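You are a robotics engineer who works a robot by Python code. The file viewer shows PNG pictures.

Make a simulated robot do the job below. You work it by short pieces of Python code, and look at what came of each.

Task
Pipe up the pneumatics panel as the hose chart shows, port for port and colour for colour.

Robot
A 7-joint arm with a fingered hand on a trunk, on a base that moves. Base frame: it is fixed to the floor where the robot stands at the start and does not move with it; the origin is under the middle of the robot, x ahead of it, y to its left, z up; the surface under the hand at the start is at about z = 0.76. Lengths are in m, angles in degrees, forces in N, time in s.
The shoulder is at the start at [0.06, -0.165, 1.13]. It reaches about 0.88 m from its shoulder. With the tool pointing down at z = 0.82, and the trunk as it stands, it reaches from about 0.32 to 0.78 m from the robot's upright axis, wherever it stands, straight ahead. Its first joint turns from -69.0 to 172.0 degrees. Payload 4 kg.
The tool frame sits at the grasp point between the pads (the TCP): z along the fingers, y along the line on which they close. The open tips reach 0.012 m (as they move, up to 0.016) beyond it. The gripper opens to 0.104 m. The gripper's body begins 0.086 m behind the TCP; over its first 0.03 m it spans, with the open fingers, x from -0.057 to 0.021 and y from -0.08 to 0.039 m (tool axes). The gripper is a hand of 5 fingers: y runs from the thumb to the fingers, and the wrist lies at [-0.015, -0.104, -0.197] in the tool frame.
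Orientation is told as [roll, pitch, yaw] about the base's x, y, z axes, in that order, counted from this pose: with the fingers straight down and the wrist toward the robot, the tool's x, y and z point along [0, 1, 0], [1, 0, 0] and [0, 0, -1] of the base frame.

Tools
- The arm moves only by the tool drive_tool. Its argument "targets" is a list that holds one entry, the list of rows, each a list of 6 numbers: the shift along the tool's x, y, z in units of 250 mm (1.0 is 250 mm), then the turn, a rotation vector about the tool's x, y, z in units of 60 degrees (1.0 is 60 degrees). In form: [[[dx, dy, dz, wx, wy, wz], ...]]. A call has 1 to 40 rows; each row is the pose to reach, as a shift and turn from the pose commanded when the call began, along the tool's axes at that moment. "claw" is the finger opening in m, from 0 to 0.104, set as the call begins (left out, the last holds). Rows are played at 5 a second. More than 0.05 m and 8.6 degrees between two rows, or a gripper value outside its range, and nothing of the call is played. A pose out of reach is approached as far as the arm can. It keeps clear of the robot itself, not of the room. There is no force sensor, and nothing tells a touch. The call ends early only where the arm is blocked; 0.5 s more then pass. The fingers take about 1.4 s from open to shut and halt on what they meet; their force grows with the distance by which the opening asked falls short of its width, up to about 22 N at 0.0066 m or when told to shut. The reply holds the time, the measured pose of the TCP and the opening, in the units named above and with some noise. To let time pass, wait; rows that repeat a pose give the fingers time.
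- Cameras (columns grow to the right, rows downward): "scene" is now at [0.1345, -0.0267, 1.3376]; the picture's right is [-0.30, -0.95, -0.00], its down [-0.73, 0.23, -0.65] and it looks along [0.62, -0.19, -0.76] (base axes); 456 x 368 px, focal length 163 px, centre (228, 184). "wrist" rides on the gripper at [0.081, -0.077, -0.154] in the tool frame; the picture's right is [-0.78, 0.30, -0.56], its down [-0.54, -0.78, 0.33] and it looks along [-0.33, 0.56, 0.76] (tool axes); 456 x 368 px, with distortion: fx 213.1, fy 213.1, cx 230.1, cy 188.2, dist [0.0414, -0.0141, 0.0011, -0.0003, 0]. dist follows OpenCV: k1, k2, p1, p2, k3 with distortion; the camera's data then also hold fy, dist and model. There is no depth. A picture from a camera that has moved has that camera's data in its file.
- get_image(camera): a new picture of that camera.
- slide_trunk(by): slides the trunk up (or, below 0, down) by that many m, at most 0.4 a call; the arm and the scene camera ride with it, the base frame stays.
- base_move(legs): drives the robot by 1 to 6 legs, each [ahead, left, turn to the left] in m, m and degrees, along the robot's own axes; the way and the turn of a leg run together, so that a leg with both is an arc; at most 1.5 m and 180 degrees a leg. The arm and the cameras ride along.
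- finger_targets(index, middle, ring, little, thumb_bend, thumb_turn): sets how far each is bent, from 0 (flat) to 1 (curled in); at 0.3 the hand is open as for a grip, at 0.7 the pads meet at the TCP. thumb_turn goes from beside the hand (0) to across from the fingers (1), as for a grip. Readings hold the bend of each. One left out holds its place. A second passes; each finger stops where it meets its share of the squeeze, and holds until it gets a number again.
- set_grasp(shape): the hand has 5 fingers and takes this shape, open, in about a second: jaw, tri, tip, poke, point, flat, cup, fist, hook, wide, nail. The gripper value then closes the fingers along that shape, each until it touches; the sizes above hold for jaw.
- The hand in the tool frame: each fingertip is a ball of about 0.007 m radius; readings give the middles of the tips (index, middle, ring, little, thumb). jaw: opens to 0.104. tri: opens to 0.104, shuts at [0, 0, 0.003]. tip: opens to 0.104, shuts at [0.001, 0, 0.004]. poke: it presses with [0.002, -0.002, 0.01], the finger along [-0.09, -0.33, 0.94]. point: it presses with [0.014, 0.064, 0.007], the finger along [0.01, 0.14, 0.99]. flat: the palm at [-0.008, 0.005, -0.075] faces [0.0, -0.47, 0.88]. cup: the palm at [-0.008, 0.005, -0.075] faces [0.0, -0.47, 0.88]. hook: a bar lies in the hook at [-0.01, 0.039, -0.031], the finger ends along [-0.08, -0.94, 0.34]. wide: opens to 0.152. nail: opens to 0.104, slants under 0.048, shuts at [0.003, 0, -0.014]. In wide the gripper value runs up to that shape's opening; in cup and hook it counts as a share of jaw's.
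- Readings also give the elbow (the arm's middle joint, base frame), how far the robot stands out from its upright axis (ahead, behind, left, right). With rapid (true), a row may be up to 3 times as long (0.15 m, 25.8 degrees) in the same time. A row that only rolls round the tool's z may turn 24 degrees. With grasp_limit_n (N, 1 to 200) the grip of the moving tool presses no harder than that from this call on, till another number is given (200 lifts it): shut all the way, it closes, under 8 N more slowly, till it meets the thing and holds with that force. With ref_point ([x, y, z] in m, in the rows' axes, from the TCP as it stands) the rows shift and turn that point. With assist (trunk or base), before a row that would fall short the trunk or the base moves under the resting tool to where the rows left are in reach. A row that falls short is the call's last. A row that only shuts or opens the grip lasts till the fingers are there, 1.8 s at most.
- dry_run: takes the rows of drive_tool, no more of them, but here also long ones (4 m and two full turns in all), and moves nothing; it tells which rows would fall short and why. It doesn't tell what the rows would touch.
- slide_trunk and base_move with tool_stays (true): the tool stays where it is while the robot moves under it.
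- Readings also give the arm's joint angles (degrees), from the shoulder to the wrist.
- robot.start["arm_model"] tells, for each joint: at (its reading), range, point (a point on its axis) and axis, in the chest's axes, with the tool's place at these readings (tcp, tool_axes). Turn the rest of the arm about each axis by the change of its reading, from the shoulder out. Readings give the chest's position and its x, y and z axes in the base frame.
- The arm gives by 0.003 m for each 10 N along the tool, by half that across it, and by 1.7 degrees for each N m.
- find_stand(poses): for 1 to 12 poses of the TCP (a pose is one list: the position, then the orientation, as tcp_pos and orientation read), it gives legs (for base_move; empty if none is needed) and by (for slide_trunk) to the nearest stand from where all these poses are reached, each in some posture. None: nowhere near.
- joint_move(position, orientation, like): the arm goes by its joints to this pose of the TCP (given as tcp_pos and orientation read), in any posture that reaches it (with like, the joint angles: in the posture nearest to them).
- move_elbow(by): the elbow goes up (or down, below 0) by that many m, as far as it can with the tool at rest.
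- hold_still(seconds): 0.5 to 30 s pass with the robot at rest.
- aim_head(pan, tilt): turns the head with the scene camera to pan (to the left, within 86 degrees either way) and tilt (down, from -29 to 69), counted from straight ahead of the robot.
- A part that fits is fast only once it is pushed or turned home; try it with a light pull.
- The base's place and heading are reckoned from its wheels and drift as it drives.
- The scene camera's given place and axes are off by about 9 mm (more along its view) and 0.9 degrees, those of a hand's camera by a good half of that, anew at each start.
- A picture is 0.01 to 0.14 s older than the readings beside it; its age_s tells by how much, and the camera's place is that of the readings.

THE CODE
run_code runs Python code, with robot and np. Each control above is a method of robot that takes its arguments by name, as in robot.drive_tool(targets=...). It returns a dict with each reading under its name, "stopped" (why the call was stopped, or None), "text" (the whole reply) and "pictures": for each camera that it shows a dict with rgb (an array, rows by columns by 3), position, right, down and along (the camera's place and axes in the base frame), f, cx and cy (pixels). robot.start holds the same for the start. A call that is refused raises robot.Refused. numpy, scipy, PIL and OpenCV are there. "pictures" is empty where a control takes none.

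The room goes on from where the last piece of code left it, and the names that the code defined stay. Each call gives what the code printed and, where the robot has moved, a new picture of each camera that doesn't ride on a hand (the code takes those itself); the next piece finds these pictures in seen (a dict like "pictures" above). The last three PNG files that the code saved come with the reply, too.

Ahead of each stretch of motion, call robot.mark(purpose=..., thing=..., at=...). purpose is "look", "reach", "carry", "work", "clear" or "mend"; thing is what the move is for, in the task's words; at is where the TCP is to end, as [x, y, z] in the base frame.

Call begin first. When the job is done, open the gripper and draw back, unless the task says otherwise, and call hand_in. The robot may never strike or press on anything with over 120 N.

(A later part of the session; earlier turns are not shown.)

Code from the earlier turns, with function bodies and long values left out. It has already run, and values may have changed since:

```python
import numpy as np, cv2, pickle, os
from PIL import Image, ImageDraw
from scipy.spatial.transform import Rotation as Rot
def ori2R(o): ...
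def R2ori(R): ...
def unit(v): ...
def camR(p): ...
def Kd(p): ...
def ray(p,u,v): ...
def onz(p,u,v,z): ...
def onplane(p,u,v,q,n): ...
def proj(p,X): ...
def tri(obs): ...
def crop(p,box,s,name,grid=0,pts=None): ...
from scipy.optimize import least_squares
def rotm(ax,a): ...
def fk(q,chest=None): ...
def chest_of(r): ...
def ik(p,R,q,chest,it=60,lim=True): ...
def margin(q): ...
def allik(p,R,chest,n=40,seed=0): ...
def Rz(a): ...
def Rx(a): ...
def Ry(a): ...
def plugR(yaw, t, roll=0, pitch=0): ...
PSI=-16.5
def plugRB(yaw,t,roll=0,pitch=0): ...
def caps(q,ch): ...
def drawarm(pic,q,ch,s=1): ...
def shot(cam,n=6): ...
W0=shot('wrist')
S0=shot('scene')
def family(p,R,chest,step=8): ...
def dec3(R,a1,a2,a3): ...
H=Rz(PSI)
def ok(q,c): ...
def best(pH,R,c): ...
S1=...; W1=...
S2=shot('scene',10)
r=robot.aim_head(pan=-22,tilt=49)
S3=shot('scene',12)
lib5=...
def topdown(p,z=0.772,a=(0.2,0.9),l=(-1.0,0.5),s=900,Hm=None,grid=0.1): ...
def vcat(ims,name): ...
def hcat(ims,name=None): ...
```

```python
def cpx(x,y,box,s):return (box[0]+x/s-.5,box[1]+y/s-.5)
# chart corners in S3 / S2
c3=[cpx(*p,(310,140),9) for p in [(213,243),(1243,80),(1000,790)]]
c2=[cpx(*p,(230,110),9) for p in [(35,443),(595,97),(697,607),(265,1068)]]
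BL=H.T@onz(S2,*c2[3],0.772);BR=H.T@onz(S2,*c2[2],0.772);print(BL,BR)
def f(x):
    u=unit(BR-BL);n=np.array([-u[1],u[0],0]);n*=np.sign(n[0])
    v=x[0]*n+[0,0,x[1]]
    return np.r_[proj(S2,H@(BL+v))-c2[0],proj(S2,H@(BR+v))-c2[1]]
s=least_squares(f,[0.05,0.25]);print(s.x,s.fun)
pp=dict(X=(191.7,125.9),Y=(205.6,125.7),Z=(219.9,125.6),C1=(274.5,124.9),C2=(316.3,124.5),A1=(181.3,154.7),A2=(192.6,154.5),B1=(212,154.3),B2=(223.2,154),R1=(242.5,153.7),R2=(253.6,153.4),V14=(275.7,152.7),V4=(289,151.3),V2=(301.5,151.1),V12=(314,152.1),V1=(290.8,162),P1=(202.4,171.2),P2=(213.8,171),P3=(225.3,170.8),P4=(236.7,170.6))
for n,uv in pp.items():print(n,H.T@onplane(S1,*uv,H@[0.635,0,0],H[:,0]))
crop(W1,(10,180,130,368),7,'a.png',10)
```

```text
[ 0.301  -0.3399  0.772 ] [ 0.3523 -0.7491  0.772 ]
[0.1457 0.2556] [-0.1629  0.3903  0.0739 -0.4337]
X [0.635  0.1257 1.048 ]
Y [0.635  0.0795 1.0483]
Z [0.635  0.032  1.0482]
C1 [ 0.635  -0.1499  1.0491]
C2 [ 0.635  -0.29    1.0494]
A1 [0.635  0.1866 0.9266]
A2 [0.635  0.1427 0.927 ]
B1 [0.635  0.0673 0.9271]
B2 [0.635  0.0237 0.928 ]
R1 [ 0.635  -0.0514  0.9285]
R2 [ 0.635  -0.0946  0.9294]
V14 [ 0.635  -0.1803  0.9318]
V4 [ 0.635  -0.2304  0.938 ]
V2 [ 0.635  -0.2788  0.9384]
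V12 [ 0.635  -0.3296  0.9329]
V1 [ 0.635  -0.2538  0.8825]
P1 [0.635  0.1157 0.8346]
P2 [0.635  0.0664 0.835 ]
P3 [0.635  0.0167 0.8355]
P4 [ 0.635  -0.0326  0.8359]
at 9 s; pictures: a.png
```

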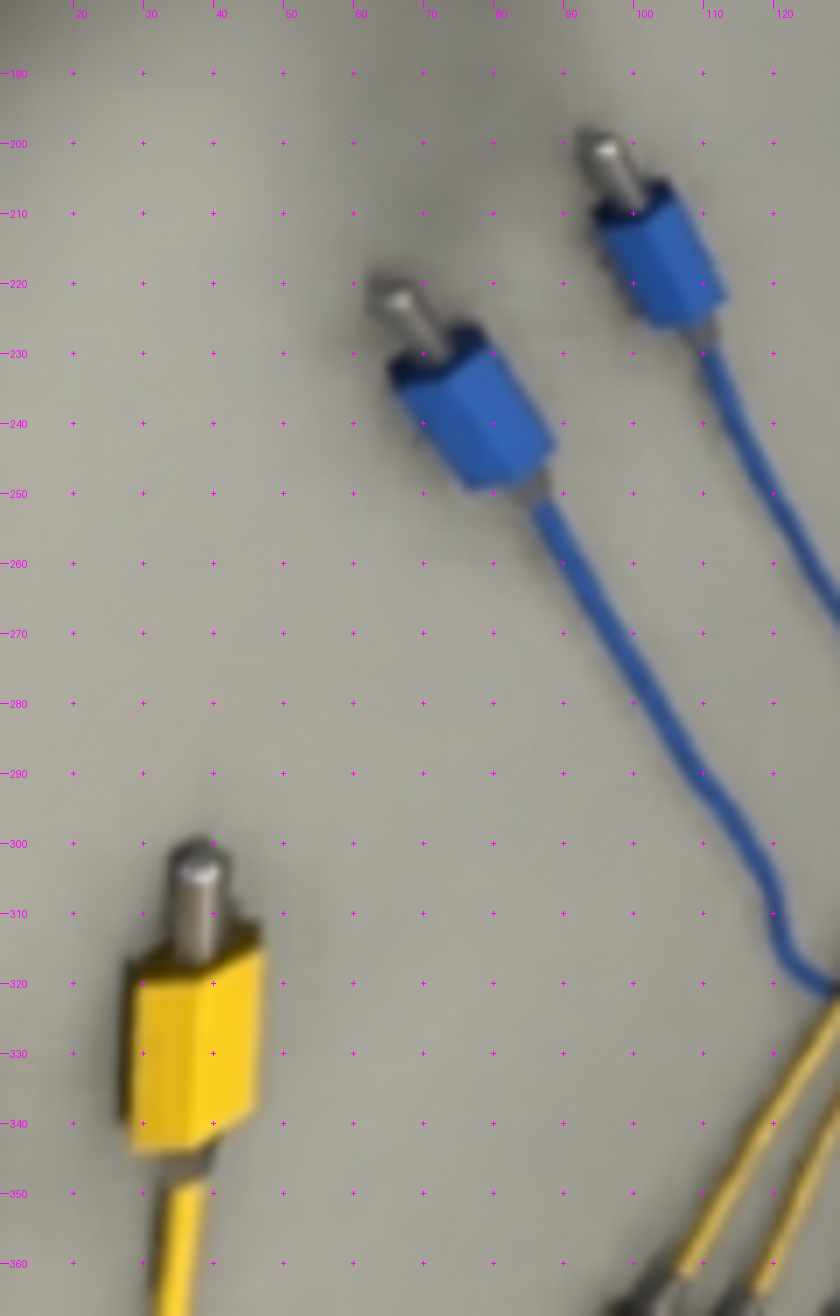

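```python
print(H.T@onz(S0,20,226.5,0.0),H.T@onz(S0,120,223,0.0))
robot.mark(purpose='reach',thing='blue hose (for P4-V1), first plug',at=(H@[0.553,-0.06,0.78]).tolist())
r=robot.set_grasp(shape='tip');print(r['text'])
W2=shot('wrist');crop(W2,(0,0,456,368),3,'a.png',20)
print(proj(W2,np.array(r['tcp_pos'])+np.array(r['fingertips'])@ori2R(r['orientation']).T))
```

```text
[0.806  1.8347 0.    ] [0.8257 0.9676 0.    ]
time: 9.5
tcp_pos: [0.4197, 0.2006, 0.9599]
orientation: [-45.0, -0.3, 73.6]
opening: 0.0976
shape: tip
bend: [0.31, 0.9, 0.93, 0.92, 0.33, 0.97]
fingertips: [[0.0, 0.058, 0.0025], [-0.0082, -0.0039, -0.0425], [-0.0248, -0.0062, -0.052], [-0.036, -0.0085, -0.0539], [0.0001, -0.0591, 0.0025]]
joint angles: [64.2, -0.8, -76.4, 120.2, 16.8, -98.4, 7.7]
elbow: [0.3667, -0.1423, 0.9857]
trunk travel left (down, up): [-0.625, 0.285]
robot x, y, heading: [0.0029, -0.0003, 0.2]
stands out: [0.448, 0.24, 0.265, 0.24]
chest position: [0.0026, 0.0, 1.1286]
chest axes: [[1.0, 0.0, -0.0023], [0.0, 1.0, 0.0005], [0.0023, -0.0005, 1.0]]
head pan, tilt: [-21.9, 48.9]
[[245.9533 180.3266]
 [270.4087 228.2138]
 [295.723  239.6935]
 [308.029  249.4679]
 [204.708  301.4699]]
at 10 s; pictures: scene, a.png
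```

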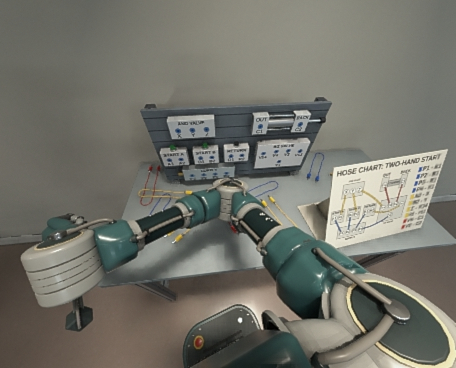

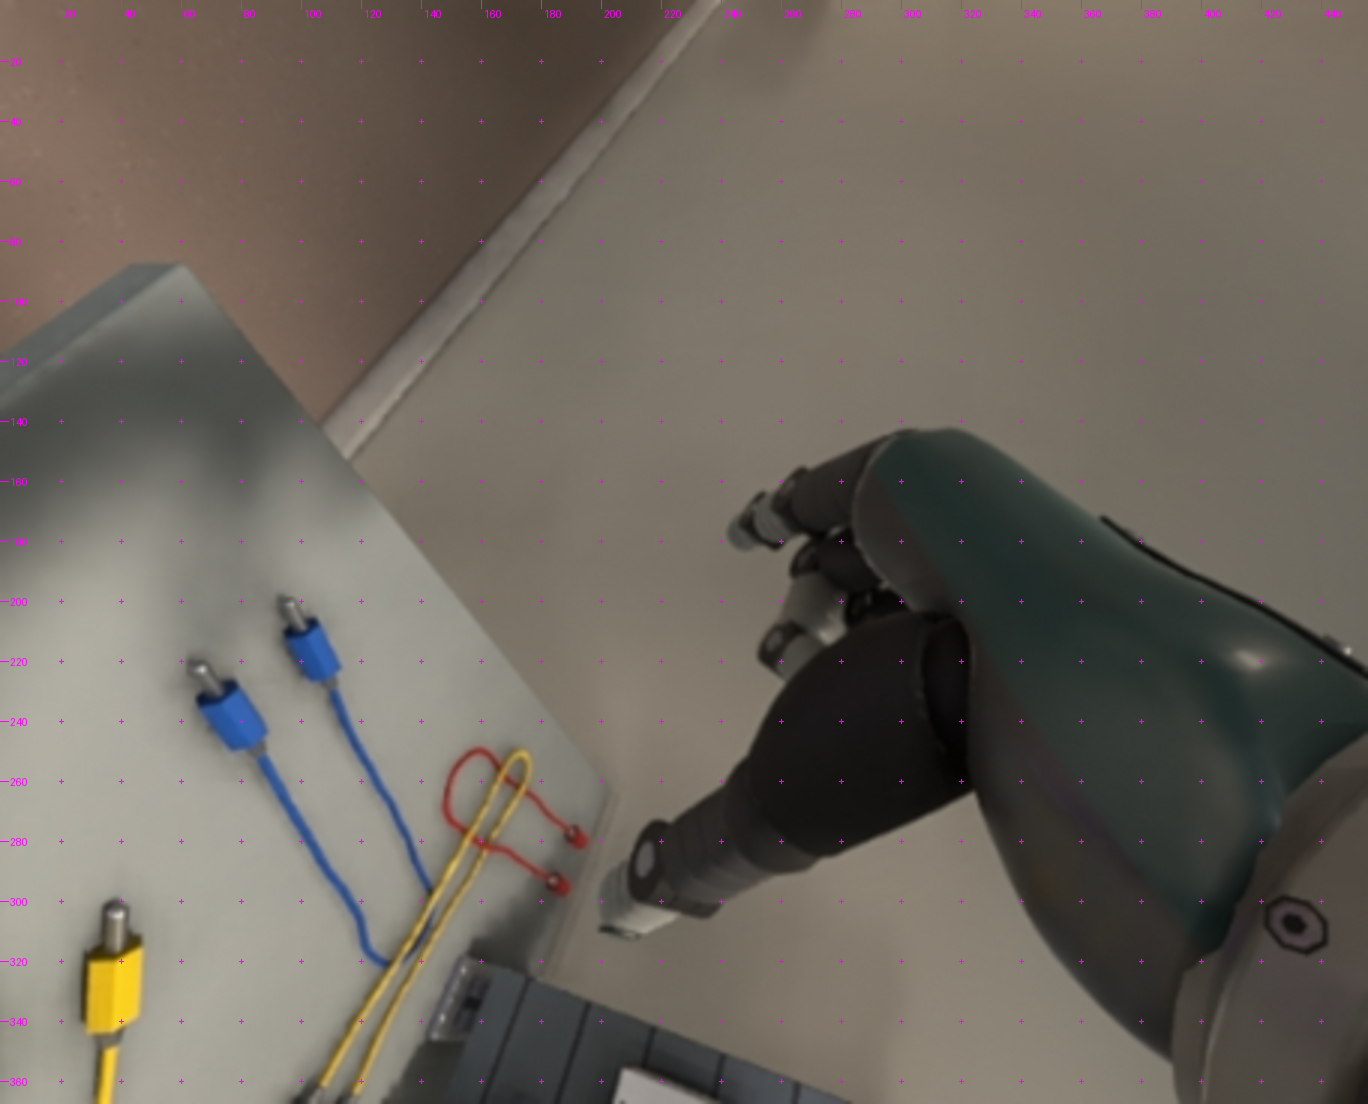

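```python
lib6=r'''
ZT=0.770; AF=0.635
CH_BL=np.array([0.301,-0.34,0.772]);CH_U=unit([0.051,-0.409,0]);CH_W=0.412
CH_N=np.array([-CH_U[1],CH_U[0],0]);CH_V=unit(0.146*CH_N+[0,0,0.256]);CH_H=0.295
def dbox(P,lo,hi):
    d=np.maximum(np.array(lo)-P,P-np.array(hi));return np.linalg.norm(np.maximum(d,0),axis=1)+np.minimum(d.max(1),0)
def denv(P):
    """distances of H-frame points to table, panel, chart, wall"""
    t=dbox(P,[0.265,-0.83,0.73],[0.83,0.39,ZT])
    pn=np.minimum(dbox(P,[AF,-0.36,0.80],[0.70,0.215,1.095]),dbox(P,[AF+0.035,-0.385,0.76],[0.83,0.24,1.15]))
    Q=P-CH_BL;M=np.array([CH_U,CH_V,np.cross(CH_U,CH_V)])
    c=np.minimum(dbox(Q@M.T,[0,0,-0.005],[CH_W,CH_H,0.005]),dbox(Q@np.array([CH_U,CH_N,[0,0,1]]).T,[0.1,0.06,0],[CH_W-0.1,0.19,0.12]))
    return np.array([t,pn,c,0.83-P[:,0]])
HANDS=np.array([[-0.008,0.012,-0.028,0.009],[-0.01,0.04,-0.035,0.01],[-0.026,0.01,-0.035,0.009],[-0.027,0.038,-0.04,0.01],[-0.04,0.008,-0.042,0.008],[-0.043,0.03,-0.048,0.009],
 [0.004,0.035,-0.025,0.009],[0.008,0.04,-0.06,0.013],[0,-0.03,-0.025,0.01],[0.003,-0.035,-0.06,0.015],[-0.04,0.02,-0.075,0.018],[-0.035,-0.01,-0.10,0.023],[0,0.01,-0.09,0.024],[-0.005,-0.035,-0.10,0.025],
 [-0.015,-0.045,-0.125,0.04],[-0.015,-0.075,-0.16,0.045],[-0.015,-0.104,-0.197,0.06],[0.088,-0.087,-0.168,0.027],[0.05,-0.085,-0.17,0.015]])
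def hand_clear(p,R):
    P=(HANDS[:,:3]@R.T+p)@H
    return (denv(P)-HANDS[:,3]).min(1)
def arm_clear(q,c):
    p,R,pts,_=fk(q,c);sh,el,wr=pts[1],pts[3],pts[5]
    s=np.linspace(0,1,7)[:,None]
    P=np.vstack([sh+(el-sh)*s,el+(wr-el)*s[1:]])@H
    rad=np.array([.085,.07,.06,.045,.045,.055,.062,.05,.04,.038,.04,.045,.06])
    return (denv(P)-rad).min(1)
def self_ok(q):
    p,R,pts,_=fk(q);el=pts[3];wr=pts[5]
    # chest / head keep-out (chest frame)
    for X,r in((el,0.06),((el+wr)/2,0.05),(wr,0.06)):
        if X[0]<0.14+r and abs(X[1])<0.11+r and X[2]<0.3:return False
    return q[1]>-5
def score(p,R,c,branch=-1,step=10):
    best=(-9,None)
    for q in family(p,R,c,step):
        if branch and q[5]*branch<0:continue
        if not self_ok(q):continue
        m=margin(q);m[3]=min(q[3]-15,144-q[3])
        s=min(m.min(),arm_clear(q,c).min()*1000)
        if s>best[0]:best=(s,q)
    return best
def stand(c,da=0,dl=0,dz=0,dh=0):
    return (c[0]+H@[da,dl,dz],Rz(dh)@c[1])
'''
open('/workdir/lib6.py','w').write(lib6);exec(lib6)
ch=chest_of(r)
PORTS={n:H.T@onplane(S1,*uv,H@[0.635,0,0],H[:,0]) for n,uv in pp.items()}
plugs=dict(b1a=(0.395,0.316,165),y2a=(0.417,0.19,135),r2a=(0.40,-0.04,210),b2a=(0.553,-0.06,110),y3a=(0.507,-0.18,20),y1b=(0.56,0.14,265),r1b=(0.77,0.298,0),r1a=(0.77,0.338,0),b3b=(0.625,-0.465,145),y4b=(0.62,-0.585,108))
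for dl,dz in[(0,0.15),(0.15,0.15),(0.15,0.25),(0.3,0.15)]:
    c=stand(ch,0,dl,dz);print('stand',dl,dz)
    for n in['A1','X','P1','P4','R2','V1','V12','C2']:
        p=H@(PORTS[n]-[0.02,0,0])
        print(' ',n,'A-',[round(score(p,plugR(PSI,35,ro),c,-1)[0]) for ro in(0,20,40,60)],'A+',[round(score(p,plugR(PSI,35,ro),c,1)[0]) for ro in(0,20,40,60)],'B-',[round(score(p,plugRB(PSI,45,ro),c,-1)[0]) for ro in(-20,0,20)],hand_clear(p,plugR(PSI,35,30)))
    for n,(a_,l_,y_) in plugs.items():
        p=H@[a_,l_,0.778]
        print(' ',n,'A',[round(score(p,plugR(PSI+y_,35),c,b)[0]) for b in(-1,1)],hand_clear(p,plugR(PSI+y_,35)).round(3),'B',[round(score(p,plugRB(PSI+y_,40),c,b)[0]) for b in(-1,1)],hand_clear(p,plugRB(PSI+y_,40)).round(3))
```

```text
stand 0 0.15
  A1 A- [-9, 14, 23, 31] A+ [8, 27, 39, 32] B- [47, 52, 52] [0.1426 0.0221 0.4537 0.2123]
  X A- [2, 12, 20, 26] A+ [19, 26, 36, 39] B- [41, 36, 36] [0.264  0.0221 0.399  0.2123]
  P1 A- [12, 19, 25, 32] A+ [22, 32, 29, 21] B- [54, 57, 61] [0.0506 0.0173 0.3925 0.2123]
  P4 A- [20, 25, 34, 37] A+ [25, 25, 23, 23] B- [47, 50, 56] [0.0519 0.0173 0.2451 0.2123]
  R2 A- [16, 17, 23, 32] A+ [21, 29, 31, 37] B- [36, 39, 26] [0.1454 0.0221 0.1929 0.2123]
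  V1 A- [31, 32, 15, -9] A+ [23, 21, 15, -9] B- [-7, -9, -9] [0.0985 0.0173 0.0392 0.2123]
  V12 A- [33, 34, 37, 18] A+ [19, 24, 37, 18] B- [27, 0, -9] [0.1488 0.024  0.0332 0.2123]
  C2 A- [22, 23, 32, 40] A+ [23, 32, 36, 44] B- [39, 47, 50] [0.2653 0.0221 0.0813 0.2123]
  b1a A [29, 28] [0.011 0.086 0.454 0.281] B [-9, -9] [0.016 0.115 0.59  0.216]
  y2a A [57, 35] [0.011 0.132 0.296 0.327] B [-9, -9] [0.016 0.003 0.456 0.198]
  r2a A [14, 14] [0.011 0.015 0.197 0.21 ] B [16, 16] [0.016 0.1   0.262 0.295]
  b2a A [48, 20] [0.011 0.019 0.082 0.214] B [-9, -9] [ 0.016 -0.08   0.256  0.08 ]
  y3a A [38, 17] [0.011 0.117 0.125 0.312] B [-9, -9] [ 0.016  0.119 -0.029  0.314]
  y1b A [-9, -9] [ 0.011 -0.044  0.494  0.095] B [-9, -9] [0.016 0.018 0.494 0.213]
  r1b A [-9, -9] [0.011 0.005 0.662 0.057] B [-9, -9] [ 0.016 -0.08   0.501  0.048]
  r1a A [-9, -9] [0.011 0.045 0.697 0.057] B [-9, -9] [ 0.016 -0.045  0.538  0.048]
  b3b A [-9, -9] [0.011 0.05  0.079 0.102] B [-9, -9] [ 0.016  0.001  0.084 -0.016]
  y4b A [-9, -9] [0.011 0.191 0.038 0.15 ] B [-9, -9] [0.016 0.197 0.05  0.016]
stand 0.15 0.15
  A1 A- [10, 16, 22, 27] A+ [18, 29, 34, 29] B- [40, 40, 44] [0.1426 0.0221 0.4537 0.2123]
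  X A- [6, 8, 11, 14] A+ [18, 27, 31, 30] B- [30, 29, 32] [0.264  0.0221 0.399  0.2123]
  P1 A- [20, 25, 34, 37] A+ [25, 25, 23, 23] B- [48, 51, 56] [0.0506 0.0173 0.3925 0.2123]
  P4 A- [30, 33, 40, 46] A+ [23, 20, 23, 44] B- [49, 56, 45] [0.0519 0.0173 0.2451 0.2123]
  R2 A- [29, 26, 36, 43] A+ [20, 25, 37, 46] B- [42, 50, 26] [0.1454 0.0221 0.1929 0.2123]
  V1 A- [43, 46, 15, -9] A+ [16, 26, 15, -9] B- [-7, -9, -9] [0.0985 0.0173 0.0392 0.2123]
  V12 A- [44, 42, 37, 18] A+ [18, 39, 37, 18] B- [27, 0, -9] [0.1488 0.024  0.0332 0.2123]
  C2 A- [35, 38, 48, 45] A+ [30, 46, 48, 49] B- [44, 46, 35] [0.2653 0.0221 0.0813 0.2123]
  b1a A [52, 37] [0.011 0.086 0.454 0.281] B [-9, -9] [0.016 0.115 0.59  0.216]
  y2a A [50, 31] [0.011 0.132 0.296 0.327] B [3, 3] [0.016 0.003 0.456 0.198]
  r2a A [14, 14] [0.011 0.015 0.197 0.21 ] B [18, 18] [0.016 0.1   0.262 0.295]
  b2a A [53, 53] [0.011 0.019 0.082 0.214] B [-9, -9] [ 0.016 -0.08   0.256  0.08 ]
  y3a A [42, -9] [0.011 0.117 0.125 0.312] B [-9, -9] [ 0.016  0.119 -0.029  0.314]
  y1b A [-9, -9] [ 0.011 -0.044  0.494  0.095] B [25, 25] [0.016 0.018 0.494 0.213]
  r1b A [-9, -9] [0.011 0.005 0.662 0.057] B [-9, -9] [ 0.016 -0.08   0.501  0.048]
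  r1a A [-9, -9] [0.011 0.045 0.697 0.057] B [-9, -9] [ 0.016 -0.045  0.538  0.048]
  b3b A [-9, -9] [0.011 0.05  0.079 0.102] B [-9, -9] [ 0.016  0.001  0.084 -0.016]
  y4b A [-9, -9] [0.011 0.191 0.038 0.15 ] B [-9, -9] [0.016 0.197 0.05  0.016]
stand 0.15 0.25
  A1 A- [19, 24, 27, 29] A+ [23, 28, 25, 19] B- [52, 53, 60] [0.1426 0.0221 0.4537 0.2123]
  X A- [11, 13, 17, 28] A+ [18, 29, 34, 34] B- [35, 36, 42] [0.264  0.0221 0.399  0.2123]
  P1 A- [24, 29, 33, 38] A+ [22, 23, 17, 18] B- [64, 60, 31] [0.0506 0.0173 0.3925 0.2123]
  P4 A- [35, 40, 43, 53] A+ [26, 17, 15, 46] B- [64, 39, 23] [0.0519 0.0173 0.2451 0.2123]
  R2 A- [37, 38, 45, 53] A+ [23, 17, 27, 59] B- [53, 49, 26] [0.1454 0.0221 0.1929 0.2123]
  V1 A- [52, 58, 15, -9] A+ [20, 17, 15, -9] B- [-7, -9, -9] [0.0985 0.0173 0.0392 0.2123]
  V12 A- [56, 42, 37, 18] A+ [14, 30, 37, 18] B- [23, 0, -9] [0.1488 0.024  0.0332 0.2123]
  C2 A- [40, 45, 49, 49] A+ [18, 38, 51, 55] B- [46, 38, 27] [0.2653 0.0221 0.0813 0.2123]
  b1a A [35, 35] [0.011 0.086 0.454 0.281] B [-9, -9] [0.016 0.115 0.59  0.216]
  y2a A [58, 52] [0.011 0.132 0.296 0.327] B [-9, -9] [0.016 0.003 0.456 0.198]
  r2a A [14, 14] [0.011 0.015 0.197 0.21 ] B [24, 24] [0.016 0.1   0.262 0.295]
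  b2a A [23, 23] [0.011 0.019 0.082 0.214] B [-9, -9] [ 0.016 -0.08   0.256  0.08 ]
  y3a A [45, 10] [0.011 0.117 0.125 0.312] B [-9, -9] [ 0.016  0.119 -0.029  0.314]
  y1b A [-9, -9] [ 0.011 -0.044  0.494  0.095] B [31, 23] [0.016 0.018 0.494 0.213]
  r1b A [-9, -9] [0.011 0.005 0.662 0.057] B [-9, -9] [ 0.016 -0.08   0.501  0.048]
  r1a A [-9, -9] [0.011 0.045 0.697 0.057] B [-9, -9] [ 0.016 -0.045  0.538  0.048]
  b3b A [-9, -9] [0.011 0.05  0.079 0.102] B [-9, -9] [ 0.016  0.001  0.084 -0.016]
  y4b A [-9, -9] [0.011 0.191 0.038 0.15 ] B [-9, -9] [0.016 0.197 0.05  0.016]
stand 0.3 0.15
  A1 A- [18, 18, 25, 33] A+ [22, 28, 30, 38] B- [36, 40, 48] [0.1426 0.0221 0.4537 0.2123]
  X A- [12, 13, 20, 25] A+ [16, 29, 30, 33] B- [30, 35, 41] [0.264  0.0221 0.399  0.2123]
  P1 A- [30, 34, 40, 46] A+ [23, 20, 23, 44] B- [49, 56, 44] [0.0506 0.0173 0.3925 0.2123]
  P4 A- [43, 44, 52, 60] A+ [19, 18, 40, 60] B- [56, 38, 30] [0.0519 0.0173 0.2451 0.2123]
  R2 A- [38, 42, 51, 51] A+ [17, 28, 44, 51] B- [52, 43, 26] [0.1454 0.0221 0.1929 0.2123]
  V1 A- [59, 51, 15, -9] A+ [13, 51, 15, -9] B- [-7, -9, -9] [0.0985 0.0173 0.0392 0.2123]
  V12 A- [50, 37, 4, -9] A+ [24, 37, 4, -9] B- [-9, -9, -9] [0.1488 0.024  0.0332 0.2123]
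  C2 A- [46, 50, 38, 3] A+ [37, 50, 38, 3] B- [25, -9, -9] [0.2653 0.0221 0.0813 0.2123]
  b1a A [59, 46] [0.011 0.086 0.454 0.281] B [20, 20] [0.016 0.115 0.59  0.216]
  y2a A [54, 50] [0.011 0.132 0.296 0.327] B [3, 3] [0.016 0.003 0.456 0.198]
  r2a A [14, 14] [0.011 0.015 0.197 0.21 ] B [23, 23] [0.016 0.1   0.262 0.295]
  b2a A [18, 18] [0.011 0.019 0.082 0.214] B [-9, -9] [ 0.016 -0.08   0.256  0.08 ]
  y3a A [44, 2] [0.011 0.117 0.125 0.312] B [-9, -9] [ 0.016  0.119 -0.029  0.314]
  y1b A [-9, -9] [ 0.011 -0.044  0.494  0.095] B [35, 17] [0.016 0.018 0.494 0.213]
  r1b A [-9, -9] [0.011 0.005 0.662 0.057] B [-9, -9] [ 0.016 -0.08   0.501  0.048]
  r1a A [-9, -9] [0.011 0.045 0.697 0.057] B [-9, -9] [ 0.016 -0.045  0.538  0.048]
  b3b A [-9, -9] [0.011 0.05  0.079 0.102] B [-9, -9] [ 0.016  0.001  0.084 -0.016]
  y4b A [-9, -9] [0.011 0.191 0.038 0.15 ] B [-9, -9] [0.016 0.197 0.05  0.016]
at 10 s; pictures: none, as the robot has not moved
```

```python
vcat([topdown(S0,z=0.0,a=(-0.2,0.7),l=(-0.9,0.7),s=700),topdown(S0,z=0.25,a=(-0.2,0.7),l=(-0.9,0.7),s=700)],'a.png')
```

```text
at 10 s; pictures: a.png
```

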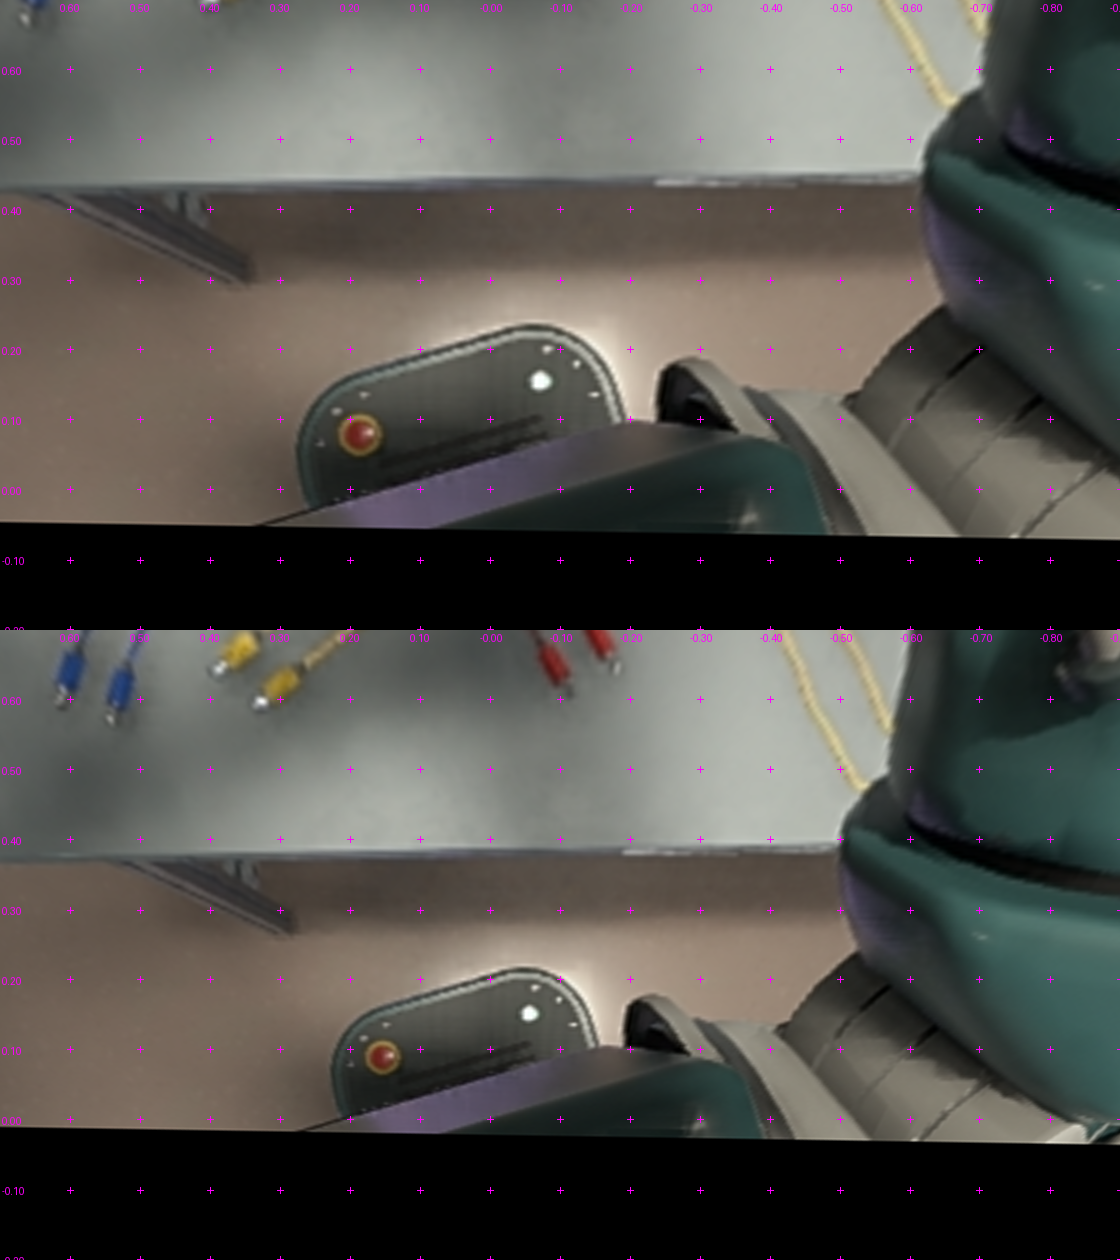

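```python
robot.mark(purpose='reach',thing='blue hose (for P4-V1): take the working stand',at=(H@[0.345,0.31,0.96]).tolist())
r=robot.slide_trunk(by=0.17)
S4=shot('scene');W3=shot('wrist')
d=Rz(-r['robot x, y, heading'][2])@H@[0,0.2,0]
r=robot.base_move(legs=[[float(d[0]),float(d[1]),0]]);print(r['text'])
S5=shot('scene');W4=shot('wrist')
crop(S4,(150,90,456,290),4,'a.png');crop(S5,(150,90,456,290),4,'b.png');crop(W4,(0,0,456,368),2,'c.png')
```

```text
time: 14.9
tcp_pos: [0.4817, 0.3931, 1.131]
orientation: [-45.0, -0.2, 73.6]
opening: 0.0976
shape: tip
bend: [0.31, 0.93, 0.95, 0.96, 0.3, 0.97]
fingertips: [[0.0, 0.058, 0.0025], [-0.0097, -0.0036, -0.0461], [-0.0255, -0.0065, -0.0544], [-0.0374, -0.0083, -0.0602], [0.0007, -0.0601, 0.0013]]
joint angles: [63.8, -1.0, -76.2, 120.1, 16.5, -98.4, 7.3]
elbow: [0.4272, 0.0513, 1.1515]
trunk travel left (down, up): [-0.795, 0.115]
robot x, y, heading: [0.0623, 0.1946, 0.2]
stands out: [0.449, 0.24, 0.266, 0.24]
chest position: [0.0633, 0.1914, 1.2995]
chest axes: [[1.0, -0.0002, -0.0024], [0.0002, 1.0, 0.0001], [0.0024, -0.0001, 1.0]]
head pan, tilt: [-21.9, 48.9]
at 15 s; pictures: scene, a.png, b.png, c.png
```

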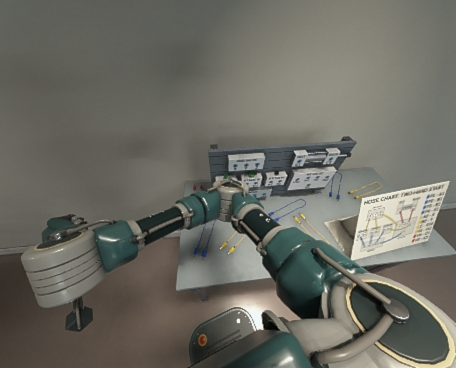

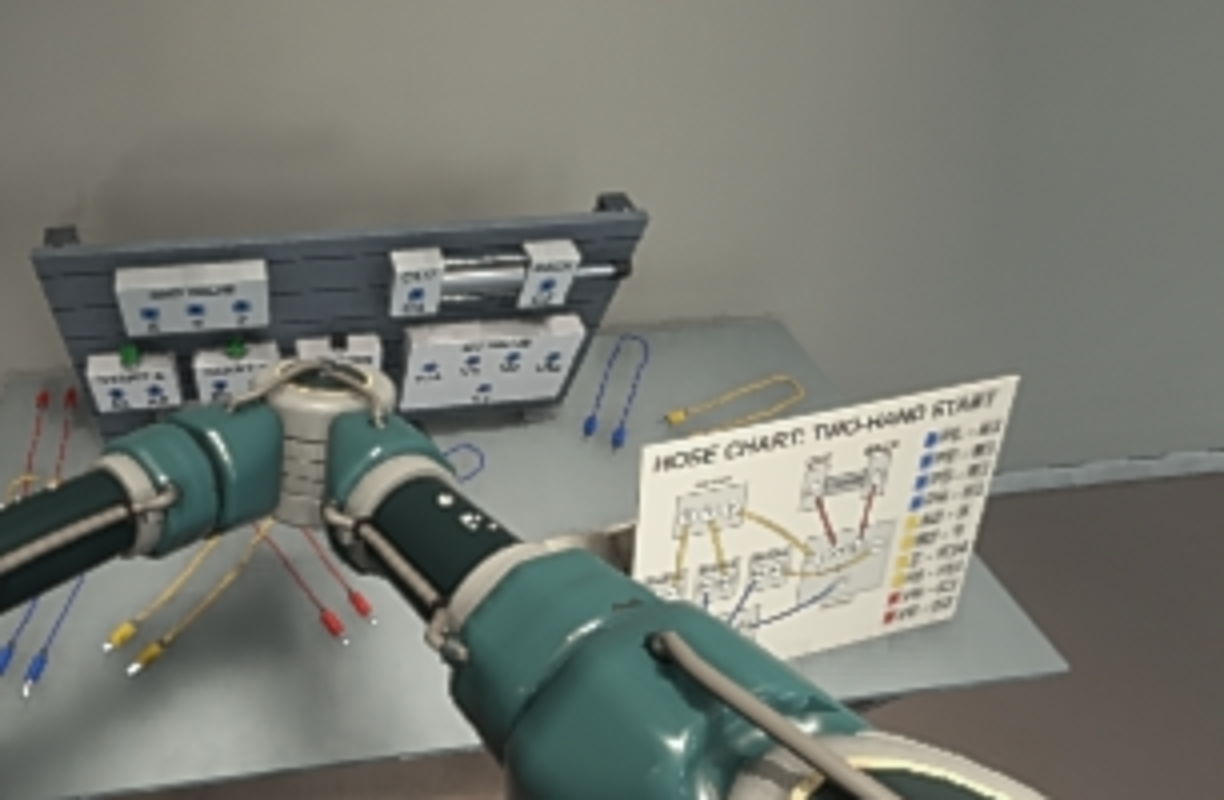

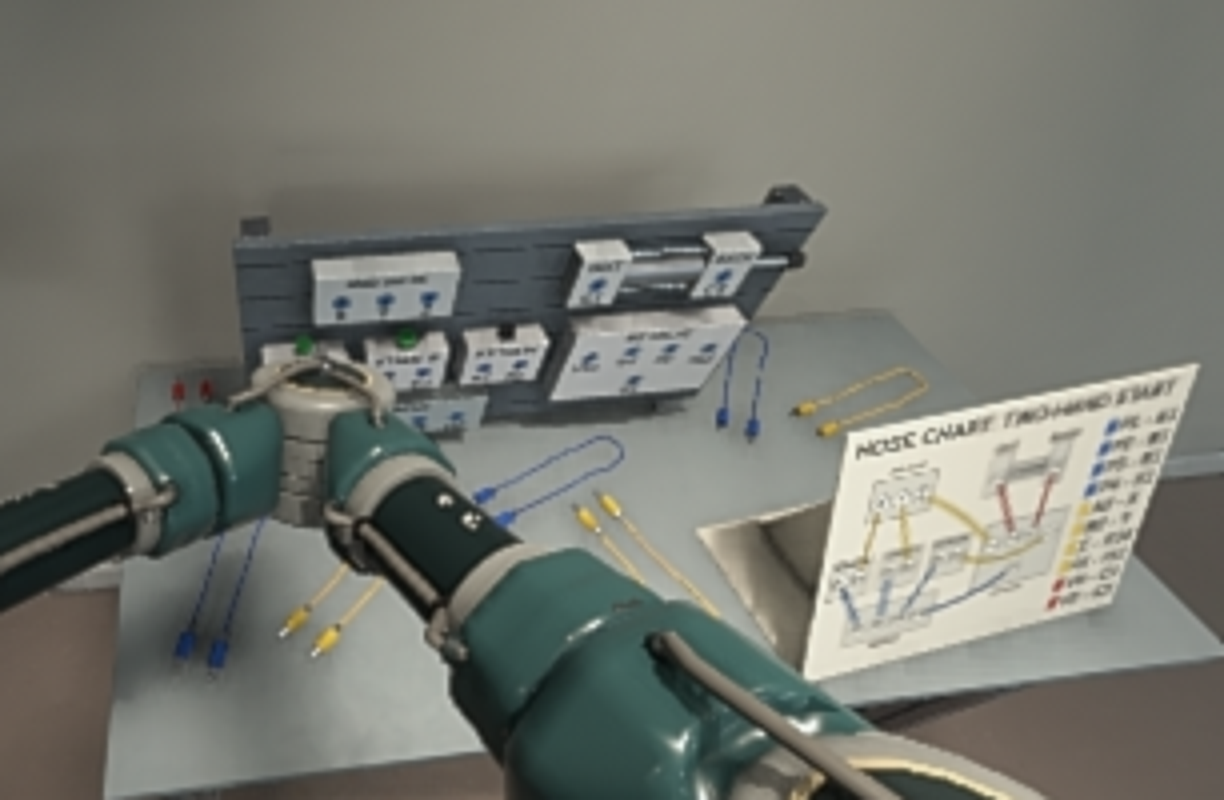

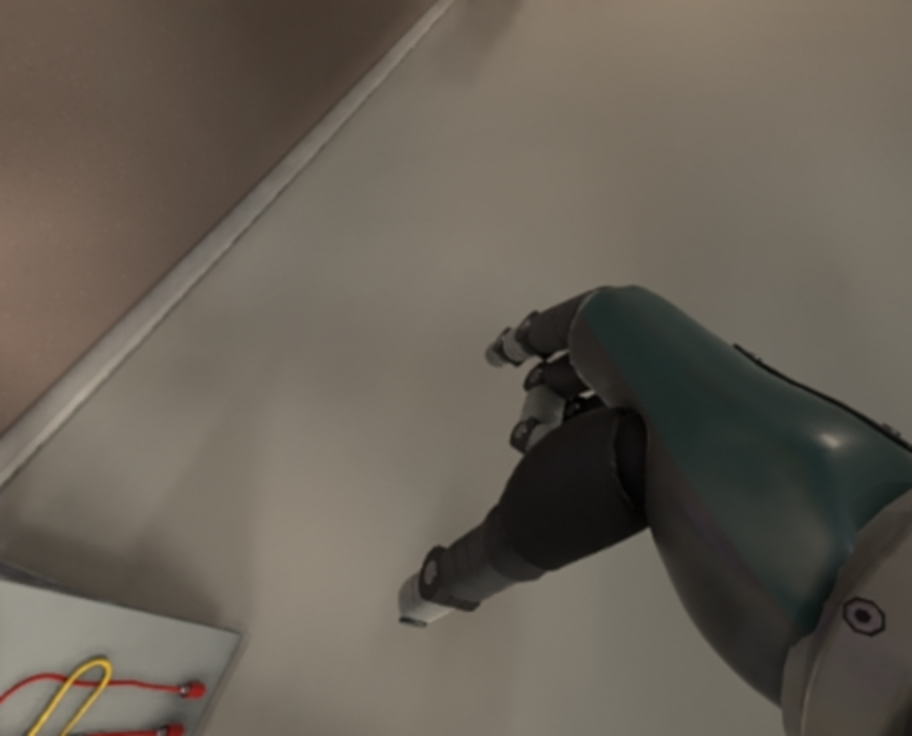

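```python
lib7=r'''
from scipy.interpolate import CubicSpline, PchipInterpolator
from scipy.spatial.transform import RotationSpline, Slerp
class St: pass
if 'ST' not in globals():
    ST=St();ST.views={};ST.log=[]
def upd(r):
    ST.r=r;ST.p=np.array(r['tcp_pos']);ST.R=ori2R(r['orientation']);ST.q=np.array(r['joint angles']);ST.ch=chest_of(r)
def setcmd():ST.cp=ST.p.copy();ST.cR=ST.R.copy()
def ang(Ra,Rb):return np.degrees(np.linalg.norm(Rot.from_matrix(Ra.T@Rb).as_rotvec()))
def path(keys,v=0.04,w=7.5,start=None,ease=True):
    keys=[start or (ST.cp,ST.cR)]+list(keys)
    P=np.array([k[0] for k in keys],float);Rs=[k[1] for k in keys]
    seg=[max(np.linalg.norm(P[i+1]-P[i])/v,ang(Rs[i],Rs[i+1])/w,1e-3) for i in range(len(P)-1)]
    T=np.r_[0,np.cumsum(seg)];tt=np.linspace(0,T[-1],400)
    if len(P)>2:
        PP=PchipInterpolator(T,P@H)(tt)@H.T
        qs=Rot.from_matrix(Rs).as_quat()
        for i in range(1,len(qs)):
            if qs[i]@qs[i-1]<0:qs[i]*=-1
        RR=Rot.from_quat(PchipInterpolator(T,qs)(tt))
    else:
        PP=P[0]+(P[1]-P[0])*(tt/T[-1])[:,None];RR=Slerp(T,Rot.from_matrix(Rs))(tt)
    ds=np.maximum(np.linalg.norm(np.diff(PP,axis=0),axis=1)/v,np.degrees((RR[:-1].inv()*RR[1:]).magnitude())/w)+1e-9
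    S=np.r_[0,np.cumsum(ds)];L=S[-1]
    n=max(1,int(np.ceil(L)))
    wts=np.ones(n)
    if ease and L>1.5:
        n=int(np.ceil(L+1.2));wts=np.ones(n);wts[0]=0.5;wts[-1]=0.45
        if n>3:wts[-2]=0.85
    ss=np.cumsum(wts)/wts.sum()*L
    u=np.clip(np.interp(ss,S,tt),0,tt[-1])
    sl=Slerp(tt,RR)
    return [(np.array([np.interp(x,tt,PP[:,k]) for k in range(3)]),sl(x).as_matrix()) for x in u]
def rows_of(ps):
    return [np.r_[ST.cR.T@(p-ST.cp)/0.25,np.degrees(Rot.from_matrix(ST.cR.T@R).as_rotvec())/60].tolist() for p,R in ps]
def simulate(ps,q=None,c=None,verbose=True):
    q=ST.q.copy() if q is None else q;c=c or ST.ch
    hc=[];ac=[];mg=[]
    for p,R in ps:
        q,e=ik(p,R,q,c);hc.append(hand_clear(p,R));ac.append(arm_clear(q,c));mg.append(margin(q).min() if e<1e-3 else -e*1000)
    if verbose:print('rows',len(ps),'hand clr(table,panel,chart,wall)',np.min(hc,0).round(3),'arm',np.min(ac,0).round(3),'margin',np.round(min(mg)),'q',np.round(q),'elbow',(H.T@fk(q,c)[2][3]).round(2))
    return q
def dry(ps):
    r=robot.dry_run(targets=[rows_of(ps)]);print('dry:',r['text']);return r
def show():
    r=ST.r
    e=H.T@(ST.p-ST.cp)*1000;er=np.degrees(H.T@Rot.from_matrix(ST.R@ST.cR.T).as_rotvec())
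    print('t',r['time'],'tcpH',H.T@ST.p,'err mm',e.round(1),'deg',er.round(2),'open',r['opening'],'q',np.round(ST.q),'elbowH',(H.T@r['elbow']).round(3),'chest',r['chest position'],'stopped',r['stopped'])
    print('   tips',r['fingertips'][0],r['fingertips'][4],'arm clr',arm_clear(ST.q,ST.ch).round(3))
def run(ps,claw=None,quiet=False,**kw):
    while ps:
        part,ps=ps[:40],ps[40:]
        if claw is not None:kw['claw']=float(claw)
        r=robot.drive_tool(targets=[rows_of(part)],**kw)
        upd(r);ST.cp,ST.cR=part[-1][0].copy(),part[-1][1].copy()
        if r['stopped']:
            print('STOPPED',r['text']);break
    if not quiet:show()
    return r
def go(keys,v=0.04,w=7.5,claw=None,hold=0,**kw):
    ps=path(keys,v,w);ps=ps+[ps[-1]]*hold
    return run(ps,claw,**kw)
def view(name,cam='wrist',n=8):
    p=shot(cam,n);p['cam']=cam;p['r']={k:v for k,v in ST.r.items() if k not in('pictures','text')};p['stand']=ST.stand;p['name']=name
    ST.views[name]=p;pickle.dump(p,open('/workdir/v_%s.pk'%name,'wb'));return p
def mark(purpose,thing,p):robot.mark(purpose=purpose,thing=thing,at=[round(float(x),4) for x in p])
'''
open('/workdir/lib7.py','w').write(lib7);exec(lib7)
for n_,p_,s_,c_ in[('S0',S0,0,'scene'),('S1',S1,0,'scene'),('S2',S2,0,'scene'),('S3',S3,0,'scene'),('S4',S4,0,'scene'),('S5',S5,1,'scene'),('W0',W0,0,'wrist'),('W1',W1,0,'wrist'),('W3',W3,0,'wrist'),('W4',W4,1,'wrist')]:
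    p_['stand']=s_;p_['cam']=c_;p_['name']=n_;ST.views[n_]=p_
ST.stand=1
upd(r);setcmd()
k1=(H@[0.44,0.06,1.02],plugR(PSI+112,12))
k2=(H@[0.53,-0.07,0.86],plugR(PSI+110,35))
ps=path([k1]);q=simulate(ps);dry(ps)
ps2=path([k2],start=k1);simulate(ps2,q)
def wristpic(p,R):
    W=ST.views['W0'];R0_=ori2R(robot.start['orientation']);p0=np.array(robot.start['tcp_pos'])
    o=dict(W);o['position']=p+R@R0_.T@(W['position']-p0)
    for k in('right','down','along'):o[k]=R@R0_.T@W[k]
    return o
for k in(k1,k2):print({n:proj(wristpic(*k),H@X).round().tolist() for n,X in PORTS.items()})
```

```text
rows 14 hand clr(table,panel,chart,wall) [0.264 0.137 0.291 0.332] arm [0.257 0.179 0.174 0.371] margin -34.0 q [ -1. 108. -31. 136.  42. -23.  74.] elbow [ 0.22 -0.25  1.4 ]
dry: would fall short: row 6, 7, 8, 9, 10, 11, 12, 13, 14 (row 6: joint 4 at its end (1 is at the shoulder); short by 0.007 m and 1.0 degrees; another posture of the arm reaches the last pose; with assist the robot looks for a place from which the rows are in reach)
fingertips at the last pose, as now bent (base frame): [[0.497, -0.063, 1.017], [0.438, -0.087, 1.063], [0.435, -0.105, 1.068], [0.435, -0.118, 1.071], [0.379, -0.074, 1.017]]
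rows 7 hand clr(table,panel,chart,wall) [0.093 0.042 0.042 0.237] arm [0.229 0.06  0.072 0.255] margin -127.0 q [-66. 117.   0.  78.  57.  46.  77.] elbow [ 0.34 -0.19  1.35]
{'X': [295.0, 87.0], 'Y': [321.0, 111.0], 'Z': [348.0, 137.0], 'C1': [460.0, 241.0], 'C2': [545.0, 326.0], 'A1': [227.0, 120.0], 'A2': [245.0, 137.0], 'B1': [275.0, 167.0], 'B2': [293.0, 184.0], 'R1': [325.0, 215.0], 'R2': [344.0, 233.0], 'V14': [384.0, 271.0], 'V4': [411.0, 294.0], 'V2': [435.0, 317.0], 'V12': [455.0, 340.0], 'V1': [388.0, 304.0], 'P1': [235.0, 173.0], 'P2': [251.0, 190.0], 'P3': [268.0, 206.0], 'P4': [285.0, 223.0]}
{'X': [105.0, -152.0], 'Y': [149.0, -158.0], 'Z': [206.0, -164.0], 'C1': [297.0, 137.0], 'C2': [-243381231.0, 34123847.0], 'A1': [119.0, 27.0], 'A2': [142.0, 36.0], 'B1': [190.0, 55.0], 'B2': [222.0, 67.0], 'R1': [290.0, 93.0], 'R2': [339.0, 110.0], 'V14': [472.0, 156.0], 'V4': [585.0, 190.0], 'V2': [629.0, 232.0], 'V12': [220.0, 189.0], 'V1': [530.0, 252.0], 'P1': [175.0, 114.0], 'P2': [200.0, 127.0], 'P3': [227.0, 141.0], 'P4': [259.0, 158.0]}
at 17 s; pictures: scene
```

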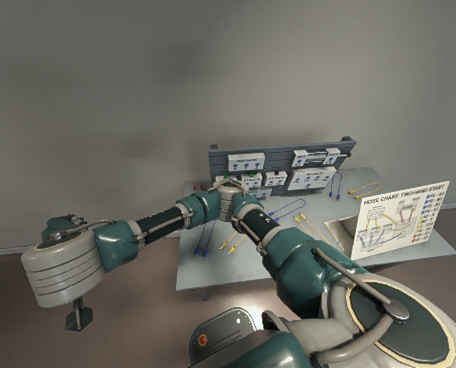

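```python
lib8=r'''
def pickq(p,R,q0=None,c=None,branch=-1,verbose=False):
    q0=ST.q if q0 is None else q0;c=c or ST.ch;best=(-1e9,None)
    for q in family(p,R,c,6):
        if q[5]*branch<0 or not self_ok(q):continue
        m=margin(q);m[3]=99
        s=min(m.min(),arm_clear(q,c).min()*1000,30)-0.08*np.abs(q-q0)[:3].sum()-0.03*np.abs(q-q0)[4:].sum()
        if s>best[0]:best=(s,q)
    return best[1]
def jkeys(goal,q0=None,start=None,n=5,q1=None,branch=-1):
    q0=ST.q if q0 is None else q0;start=start or (ST.cp,ST.cR)
    q1=pickq(*goal,q0,branch=branch) if q1 is None else q1
    d0=start[0]-fk(q0,ST.ch)[0];d1=goal[0]-fk(q1,ST.ch)[0];ks=[]
    for s in np.linspace(0,1,n+1)[1:-1]:
        p,R,_,_=fk(q0+(q1-q0)*s,ST.ch);ks.append((p+d0*(1-s)+d1*s,R))
    return ks+[goal],q1
def pk(ks):
    for p,R in ks:print('   ',(H.T@p).round(3),'x',(H.T@R[:,0]).round(2),'z',(H.T@R[:,2]).round(2))
'''
open('/workdir/lib8.py','w').write(lib8);exec(lib8)
k1=(H@[0.49,0.03,0.97],plugR(PSI+112,20))
ks,q1=jkeys(k1);print(np.round(q1));pk(ks)
ps=path(ks);q=simulate(ps);dry(ps)
ps2=path([k2],start=k1);simulate(ps2,q)
print({n:proj(wristpic(*k1),H@X).round().tolist() for n,X in PORTS.items()})
```

```text
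[ 40.  93. -70. 117.  82. -20.  25.]
    [0.406 0.444 1.038] x [-0.88  0.04 -0.48] z [ 0.47 -0.07 -0.88]
    [0.435 0.352 0.969] x [-0.96  0.21 -0.2 ] z [ 0.18 -0.1  -0.98]
    [0.45  0.25  0.934] x [-0.89  0.46  0.06] z [-0.08 -0.02 -1.  ]
    [0.467 0.144 0.934] x [-0.66  0.71  0.24] z [-0.2   0.15 -0.97]
    [0.49 0.03 0.97] x [-0.35  0.87  0.34] z [-0.13  0.32 -0.94]
rows 17 hand clr(table,panel,chart,wall) [0.178 0.085 0.207 0.28 ] arm [0.261 0.136 0.173 0.328] margin 19.0 q [  7.  95. -40. 117.  83. -17.  26.] elbow [ 0.22 -0.26  1.32]
dry: every row is in reach
fingertips at the last pose, as now bent (base frame): [[0.536, -0.105, 0.968], [0.478, -0.136, 1.01], [0.475, -0.154, 1.013], [0.475, -0.168, 1.014], [0.419, -0.117, 0.967]]
rows 6 hand clr(table,panel,chart,wall) [0.093 0.042 0.042 0.237] arm [0.183 0.1   0.042 0.295] margin 7.0 q [  9.  78. -46.  76. 157. -36. -53.] elbow [ 0.23 -0.25  1.22]
{'X': [272.0, 37.0], 'Y': [309.0, 63.0], 'Z': [350.0, 92.0], 'C1': [545.0, 225.0], 'C2': [588.0, 312.0], 'A1': [207.0, 103.0], 'A2': [228.0, 120.0], 'B1': [267.0, 152.0], 'B2': [292.0, 171.0], 'R1': [337.0, 206.0], 'R2': [365.0, 229.0], 'V14': [428.0, 277.0], 'V4': [473.0, 308.0], 'V2': [512.0, 340.0], 'V12': [543.0, 371.0], 'V1': [440.0, 323.0], 'P1': [227.0, 167.0], 'P2': [247.0, 185.0], 'P3': [268.0, 203.0], 'P4': [291.0, 222.0]}
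at 19 s; pictures: scene
```

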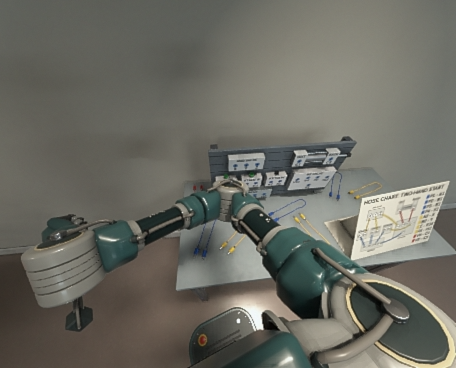

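```python
mark('reach','blue hose (for P4-V1), first plug',H@[0.553,-0.06,0.78])
k1=(H@[0.48,0.05,0.94],plugR(PSI+112,18))
ks,q1=jkeys(k1)
ps=path(ks);q=simulate(ps)
r=run(ps,claw=0.028);print(r['text'])
W5=view('W5');crop(W5,(0,0,456,368),3,'a.png',20)
```

```text
rows 18 hand clr(table,panel,chart,wall) [0.184 0.074 0.221 0.269] arm [0.229 0.136 0.193 0.323] margin 18.0 q [-25.  66.   7. 119.  65. -43.  23.] elbow [ 0.16 -0.25  1.17]
t 23.6 tcpH [0.4814 0.0508 0.9378] err mm [ 1.4  0.8 -2.2] deg [0.19 0.08 0.4 ] open 0.0247 q [-24.  64.   6. 119.  64. -45.  21.] elbowH [ 0.157 -0.244  1.16 ] chest [0.0619, 0.1866, 1.3004] stopped None
   tips [0.0013, 0.02, 0.0043] [0.0003, -0.0223, 0.0027] arm clr [0.291 0.165 0.211 0.359]
time: 23.6
tcp_pos: [0.476, -0.088, 0.9378]
orientation: [18.2, 0.0, 5.9]
opening: 0.0247
shape: tip
bend: [0.59, 0.93, 0.95, 0.96, 0.6, 1.0]
fingertips: [[0.0013, 0.02, 0.0043], [-0.0097, -0.0036, -0.0461], [-0.0247, -0.007, -0.056], [-0.0351, -0.0082, -0.0621], [0.0003, -0.0223, 0.0027]]
joint angles: [-24.3, 64.3, 6.5, 118.8, 64.5, -44.7, 21.2]
elbow: [0.0808, -0.2787, 1.1601]
joints allow a turn about the tool's z of: [140.0, -190.0]
trunk travel left (down, up): [-0.795, 0.115]
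robot x, y, heading: [0.0624, 0.195, 0.2]
stands out: [0.461, 0.24, 0.24, 0.554]
chest position: [0.0619, 0.1866, 1.3004]
chest axes: [[1.0, -0.0001, -0.001], [0.0001, 1.0, 0.0036], [0.001, -0.0036, 1.0]]
head pan, tilt: [-21.9, 48.9]
at 24 s; pictures: scene, a.png
```

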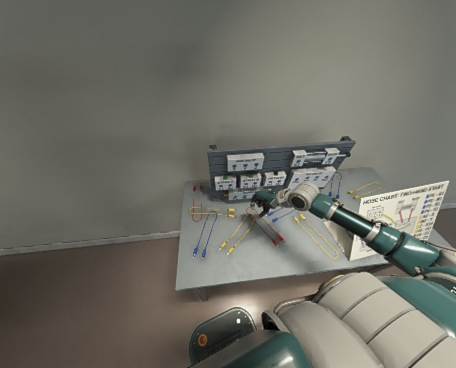

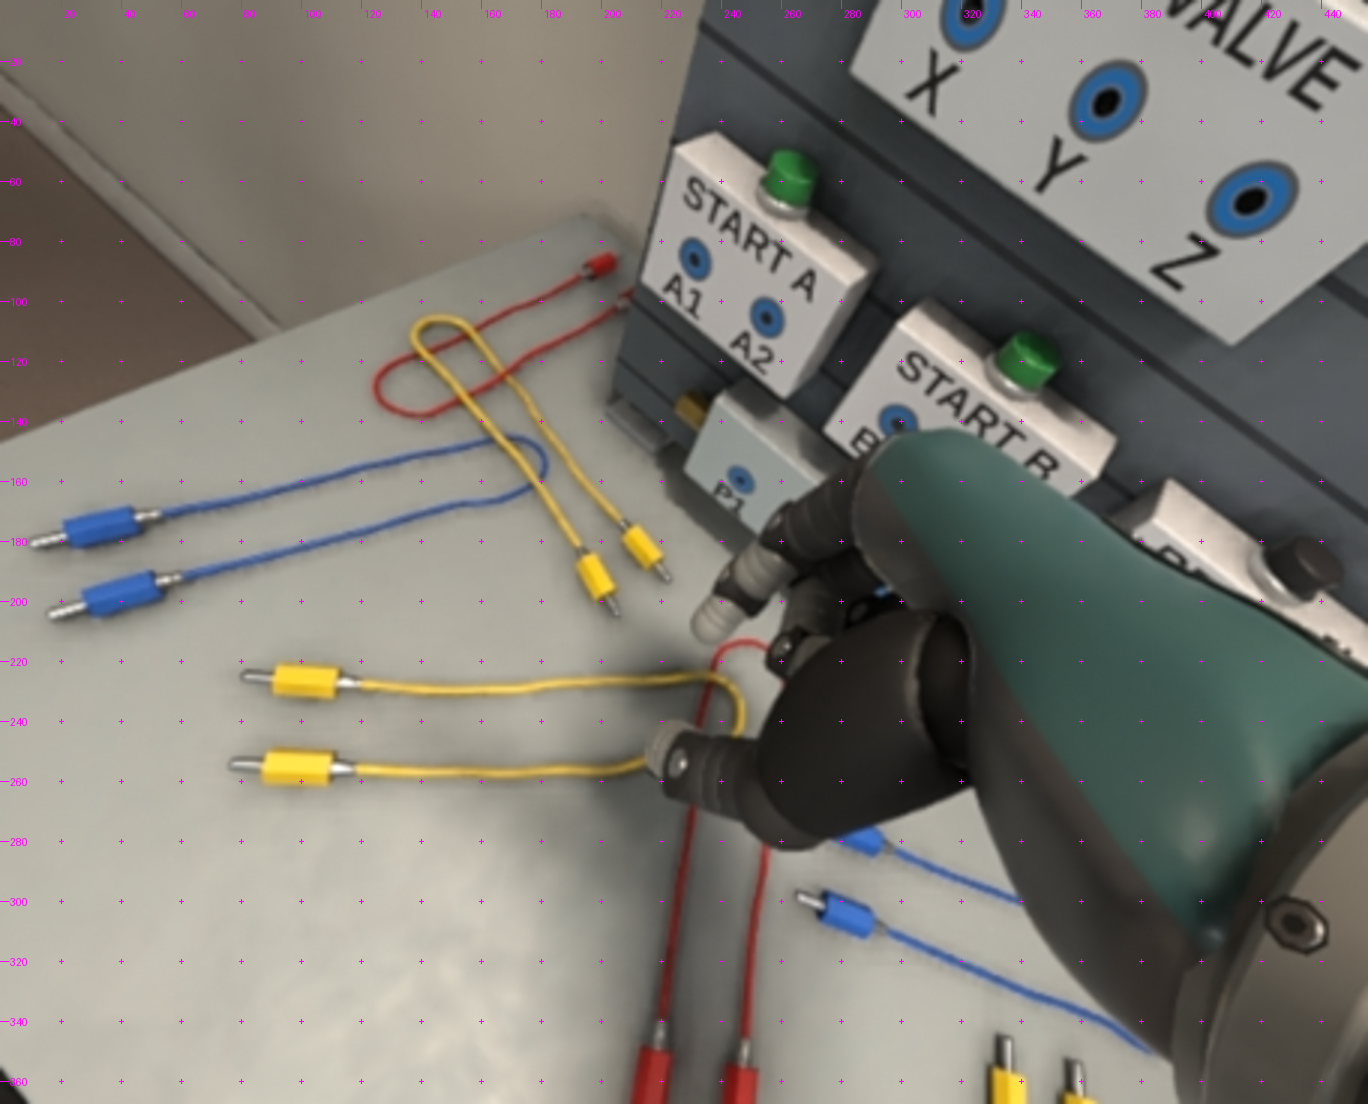

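```python
hcat([crop(W5,(345,12,445,92),8,None,10),crop(W5,(220,72,270,122),10,None,10)],'a.png')
vcat([crop(W5,(5,160,130,270),7,None,10),crop(W5,(200,325,375,368),7,None,10)],'b.png')
S6=view('S6','scene');crop(S6,(170,130,400,290),6,'c.png',10)
```

```text
at 24 s; pictures: a.png, b.png, c.png
```

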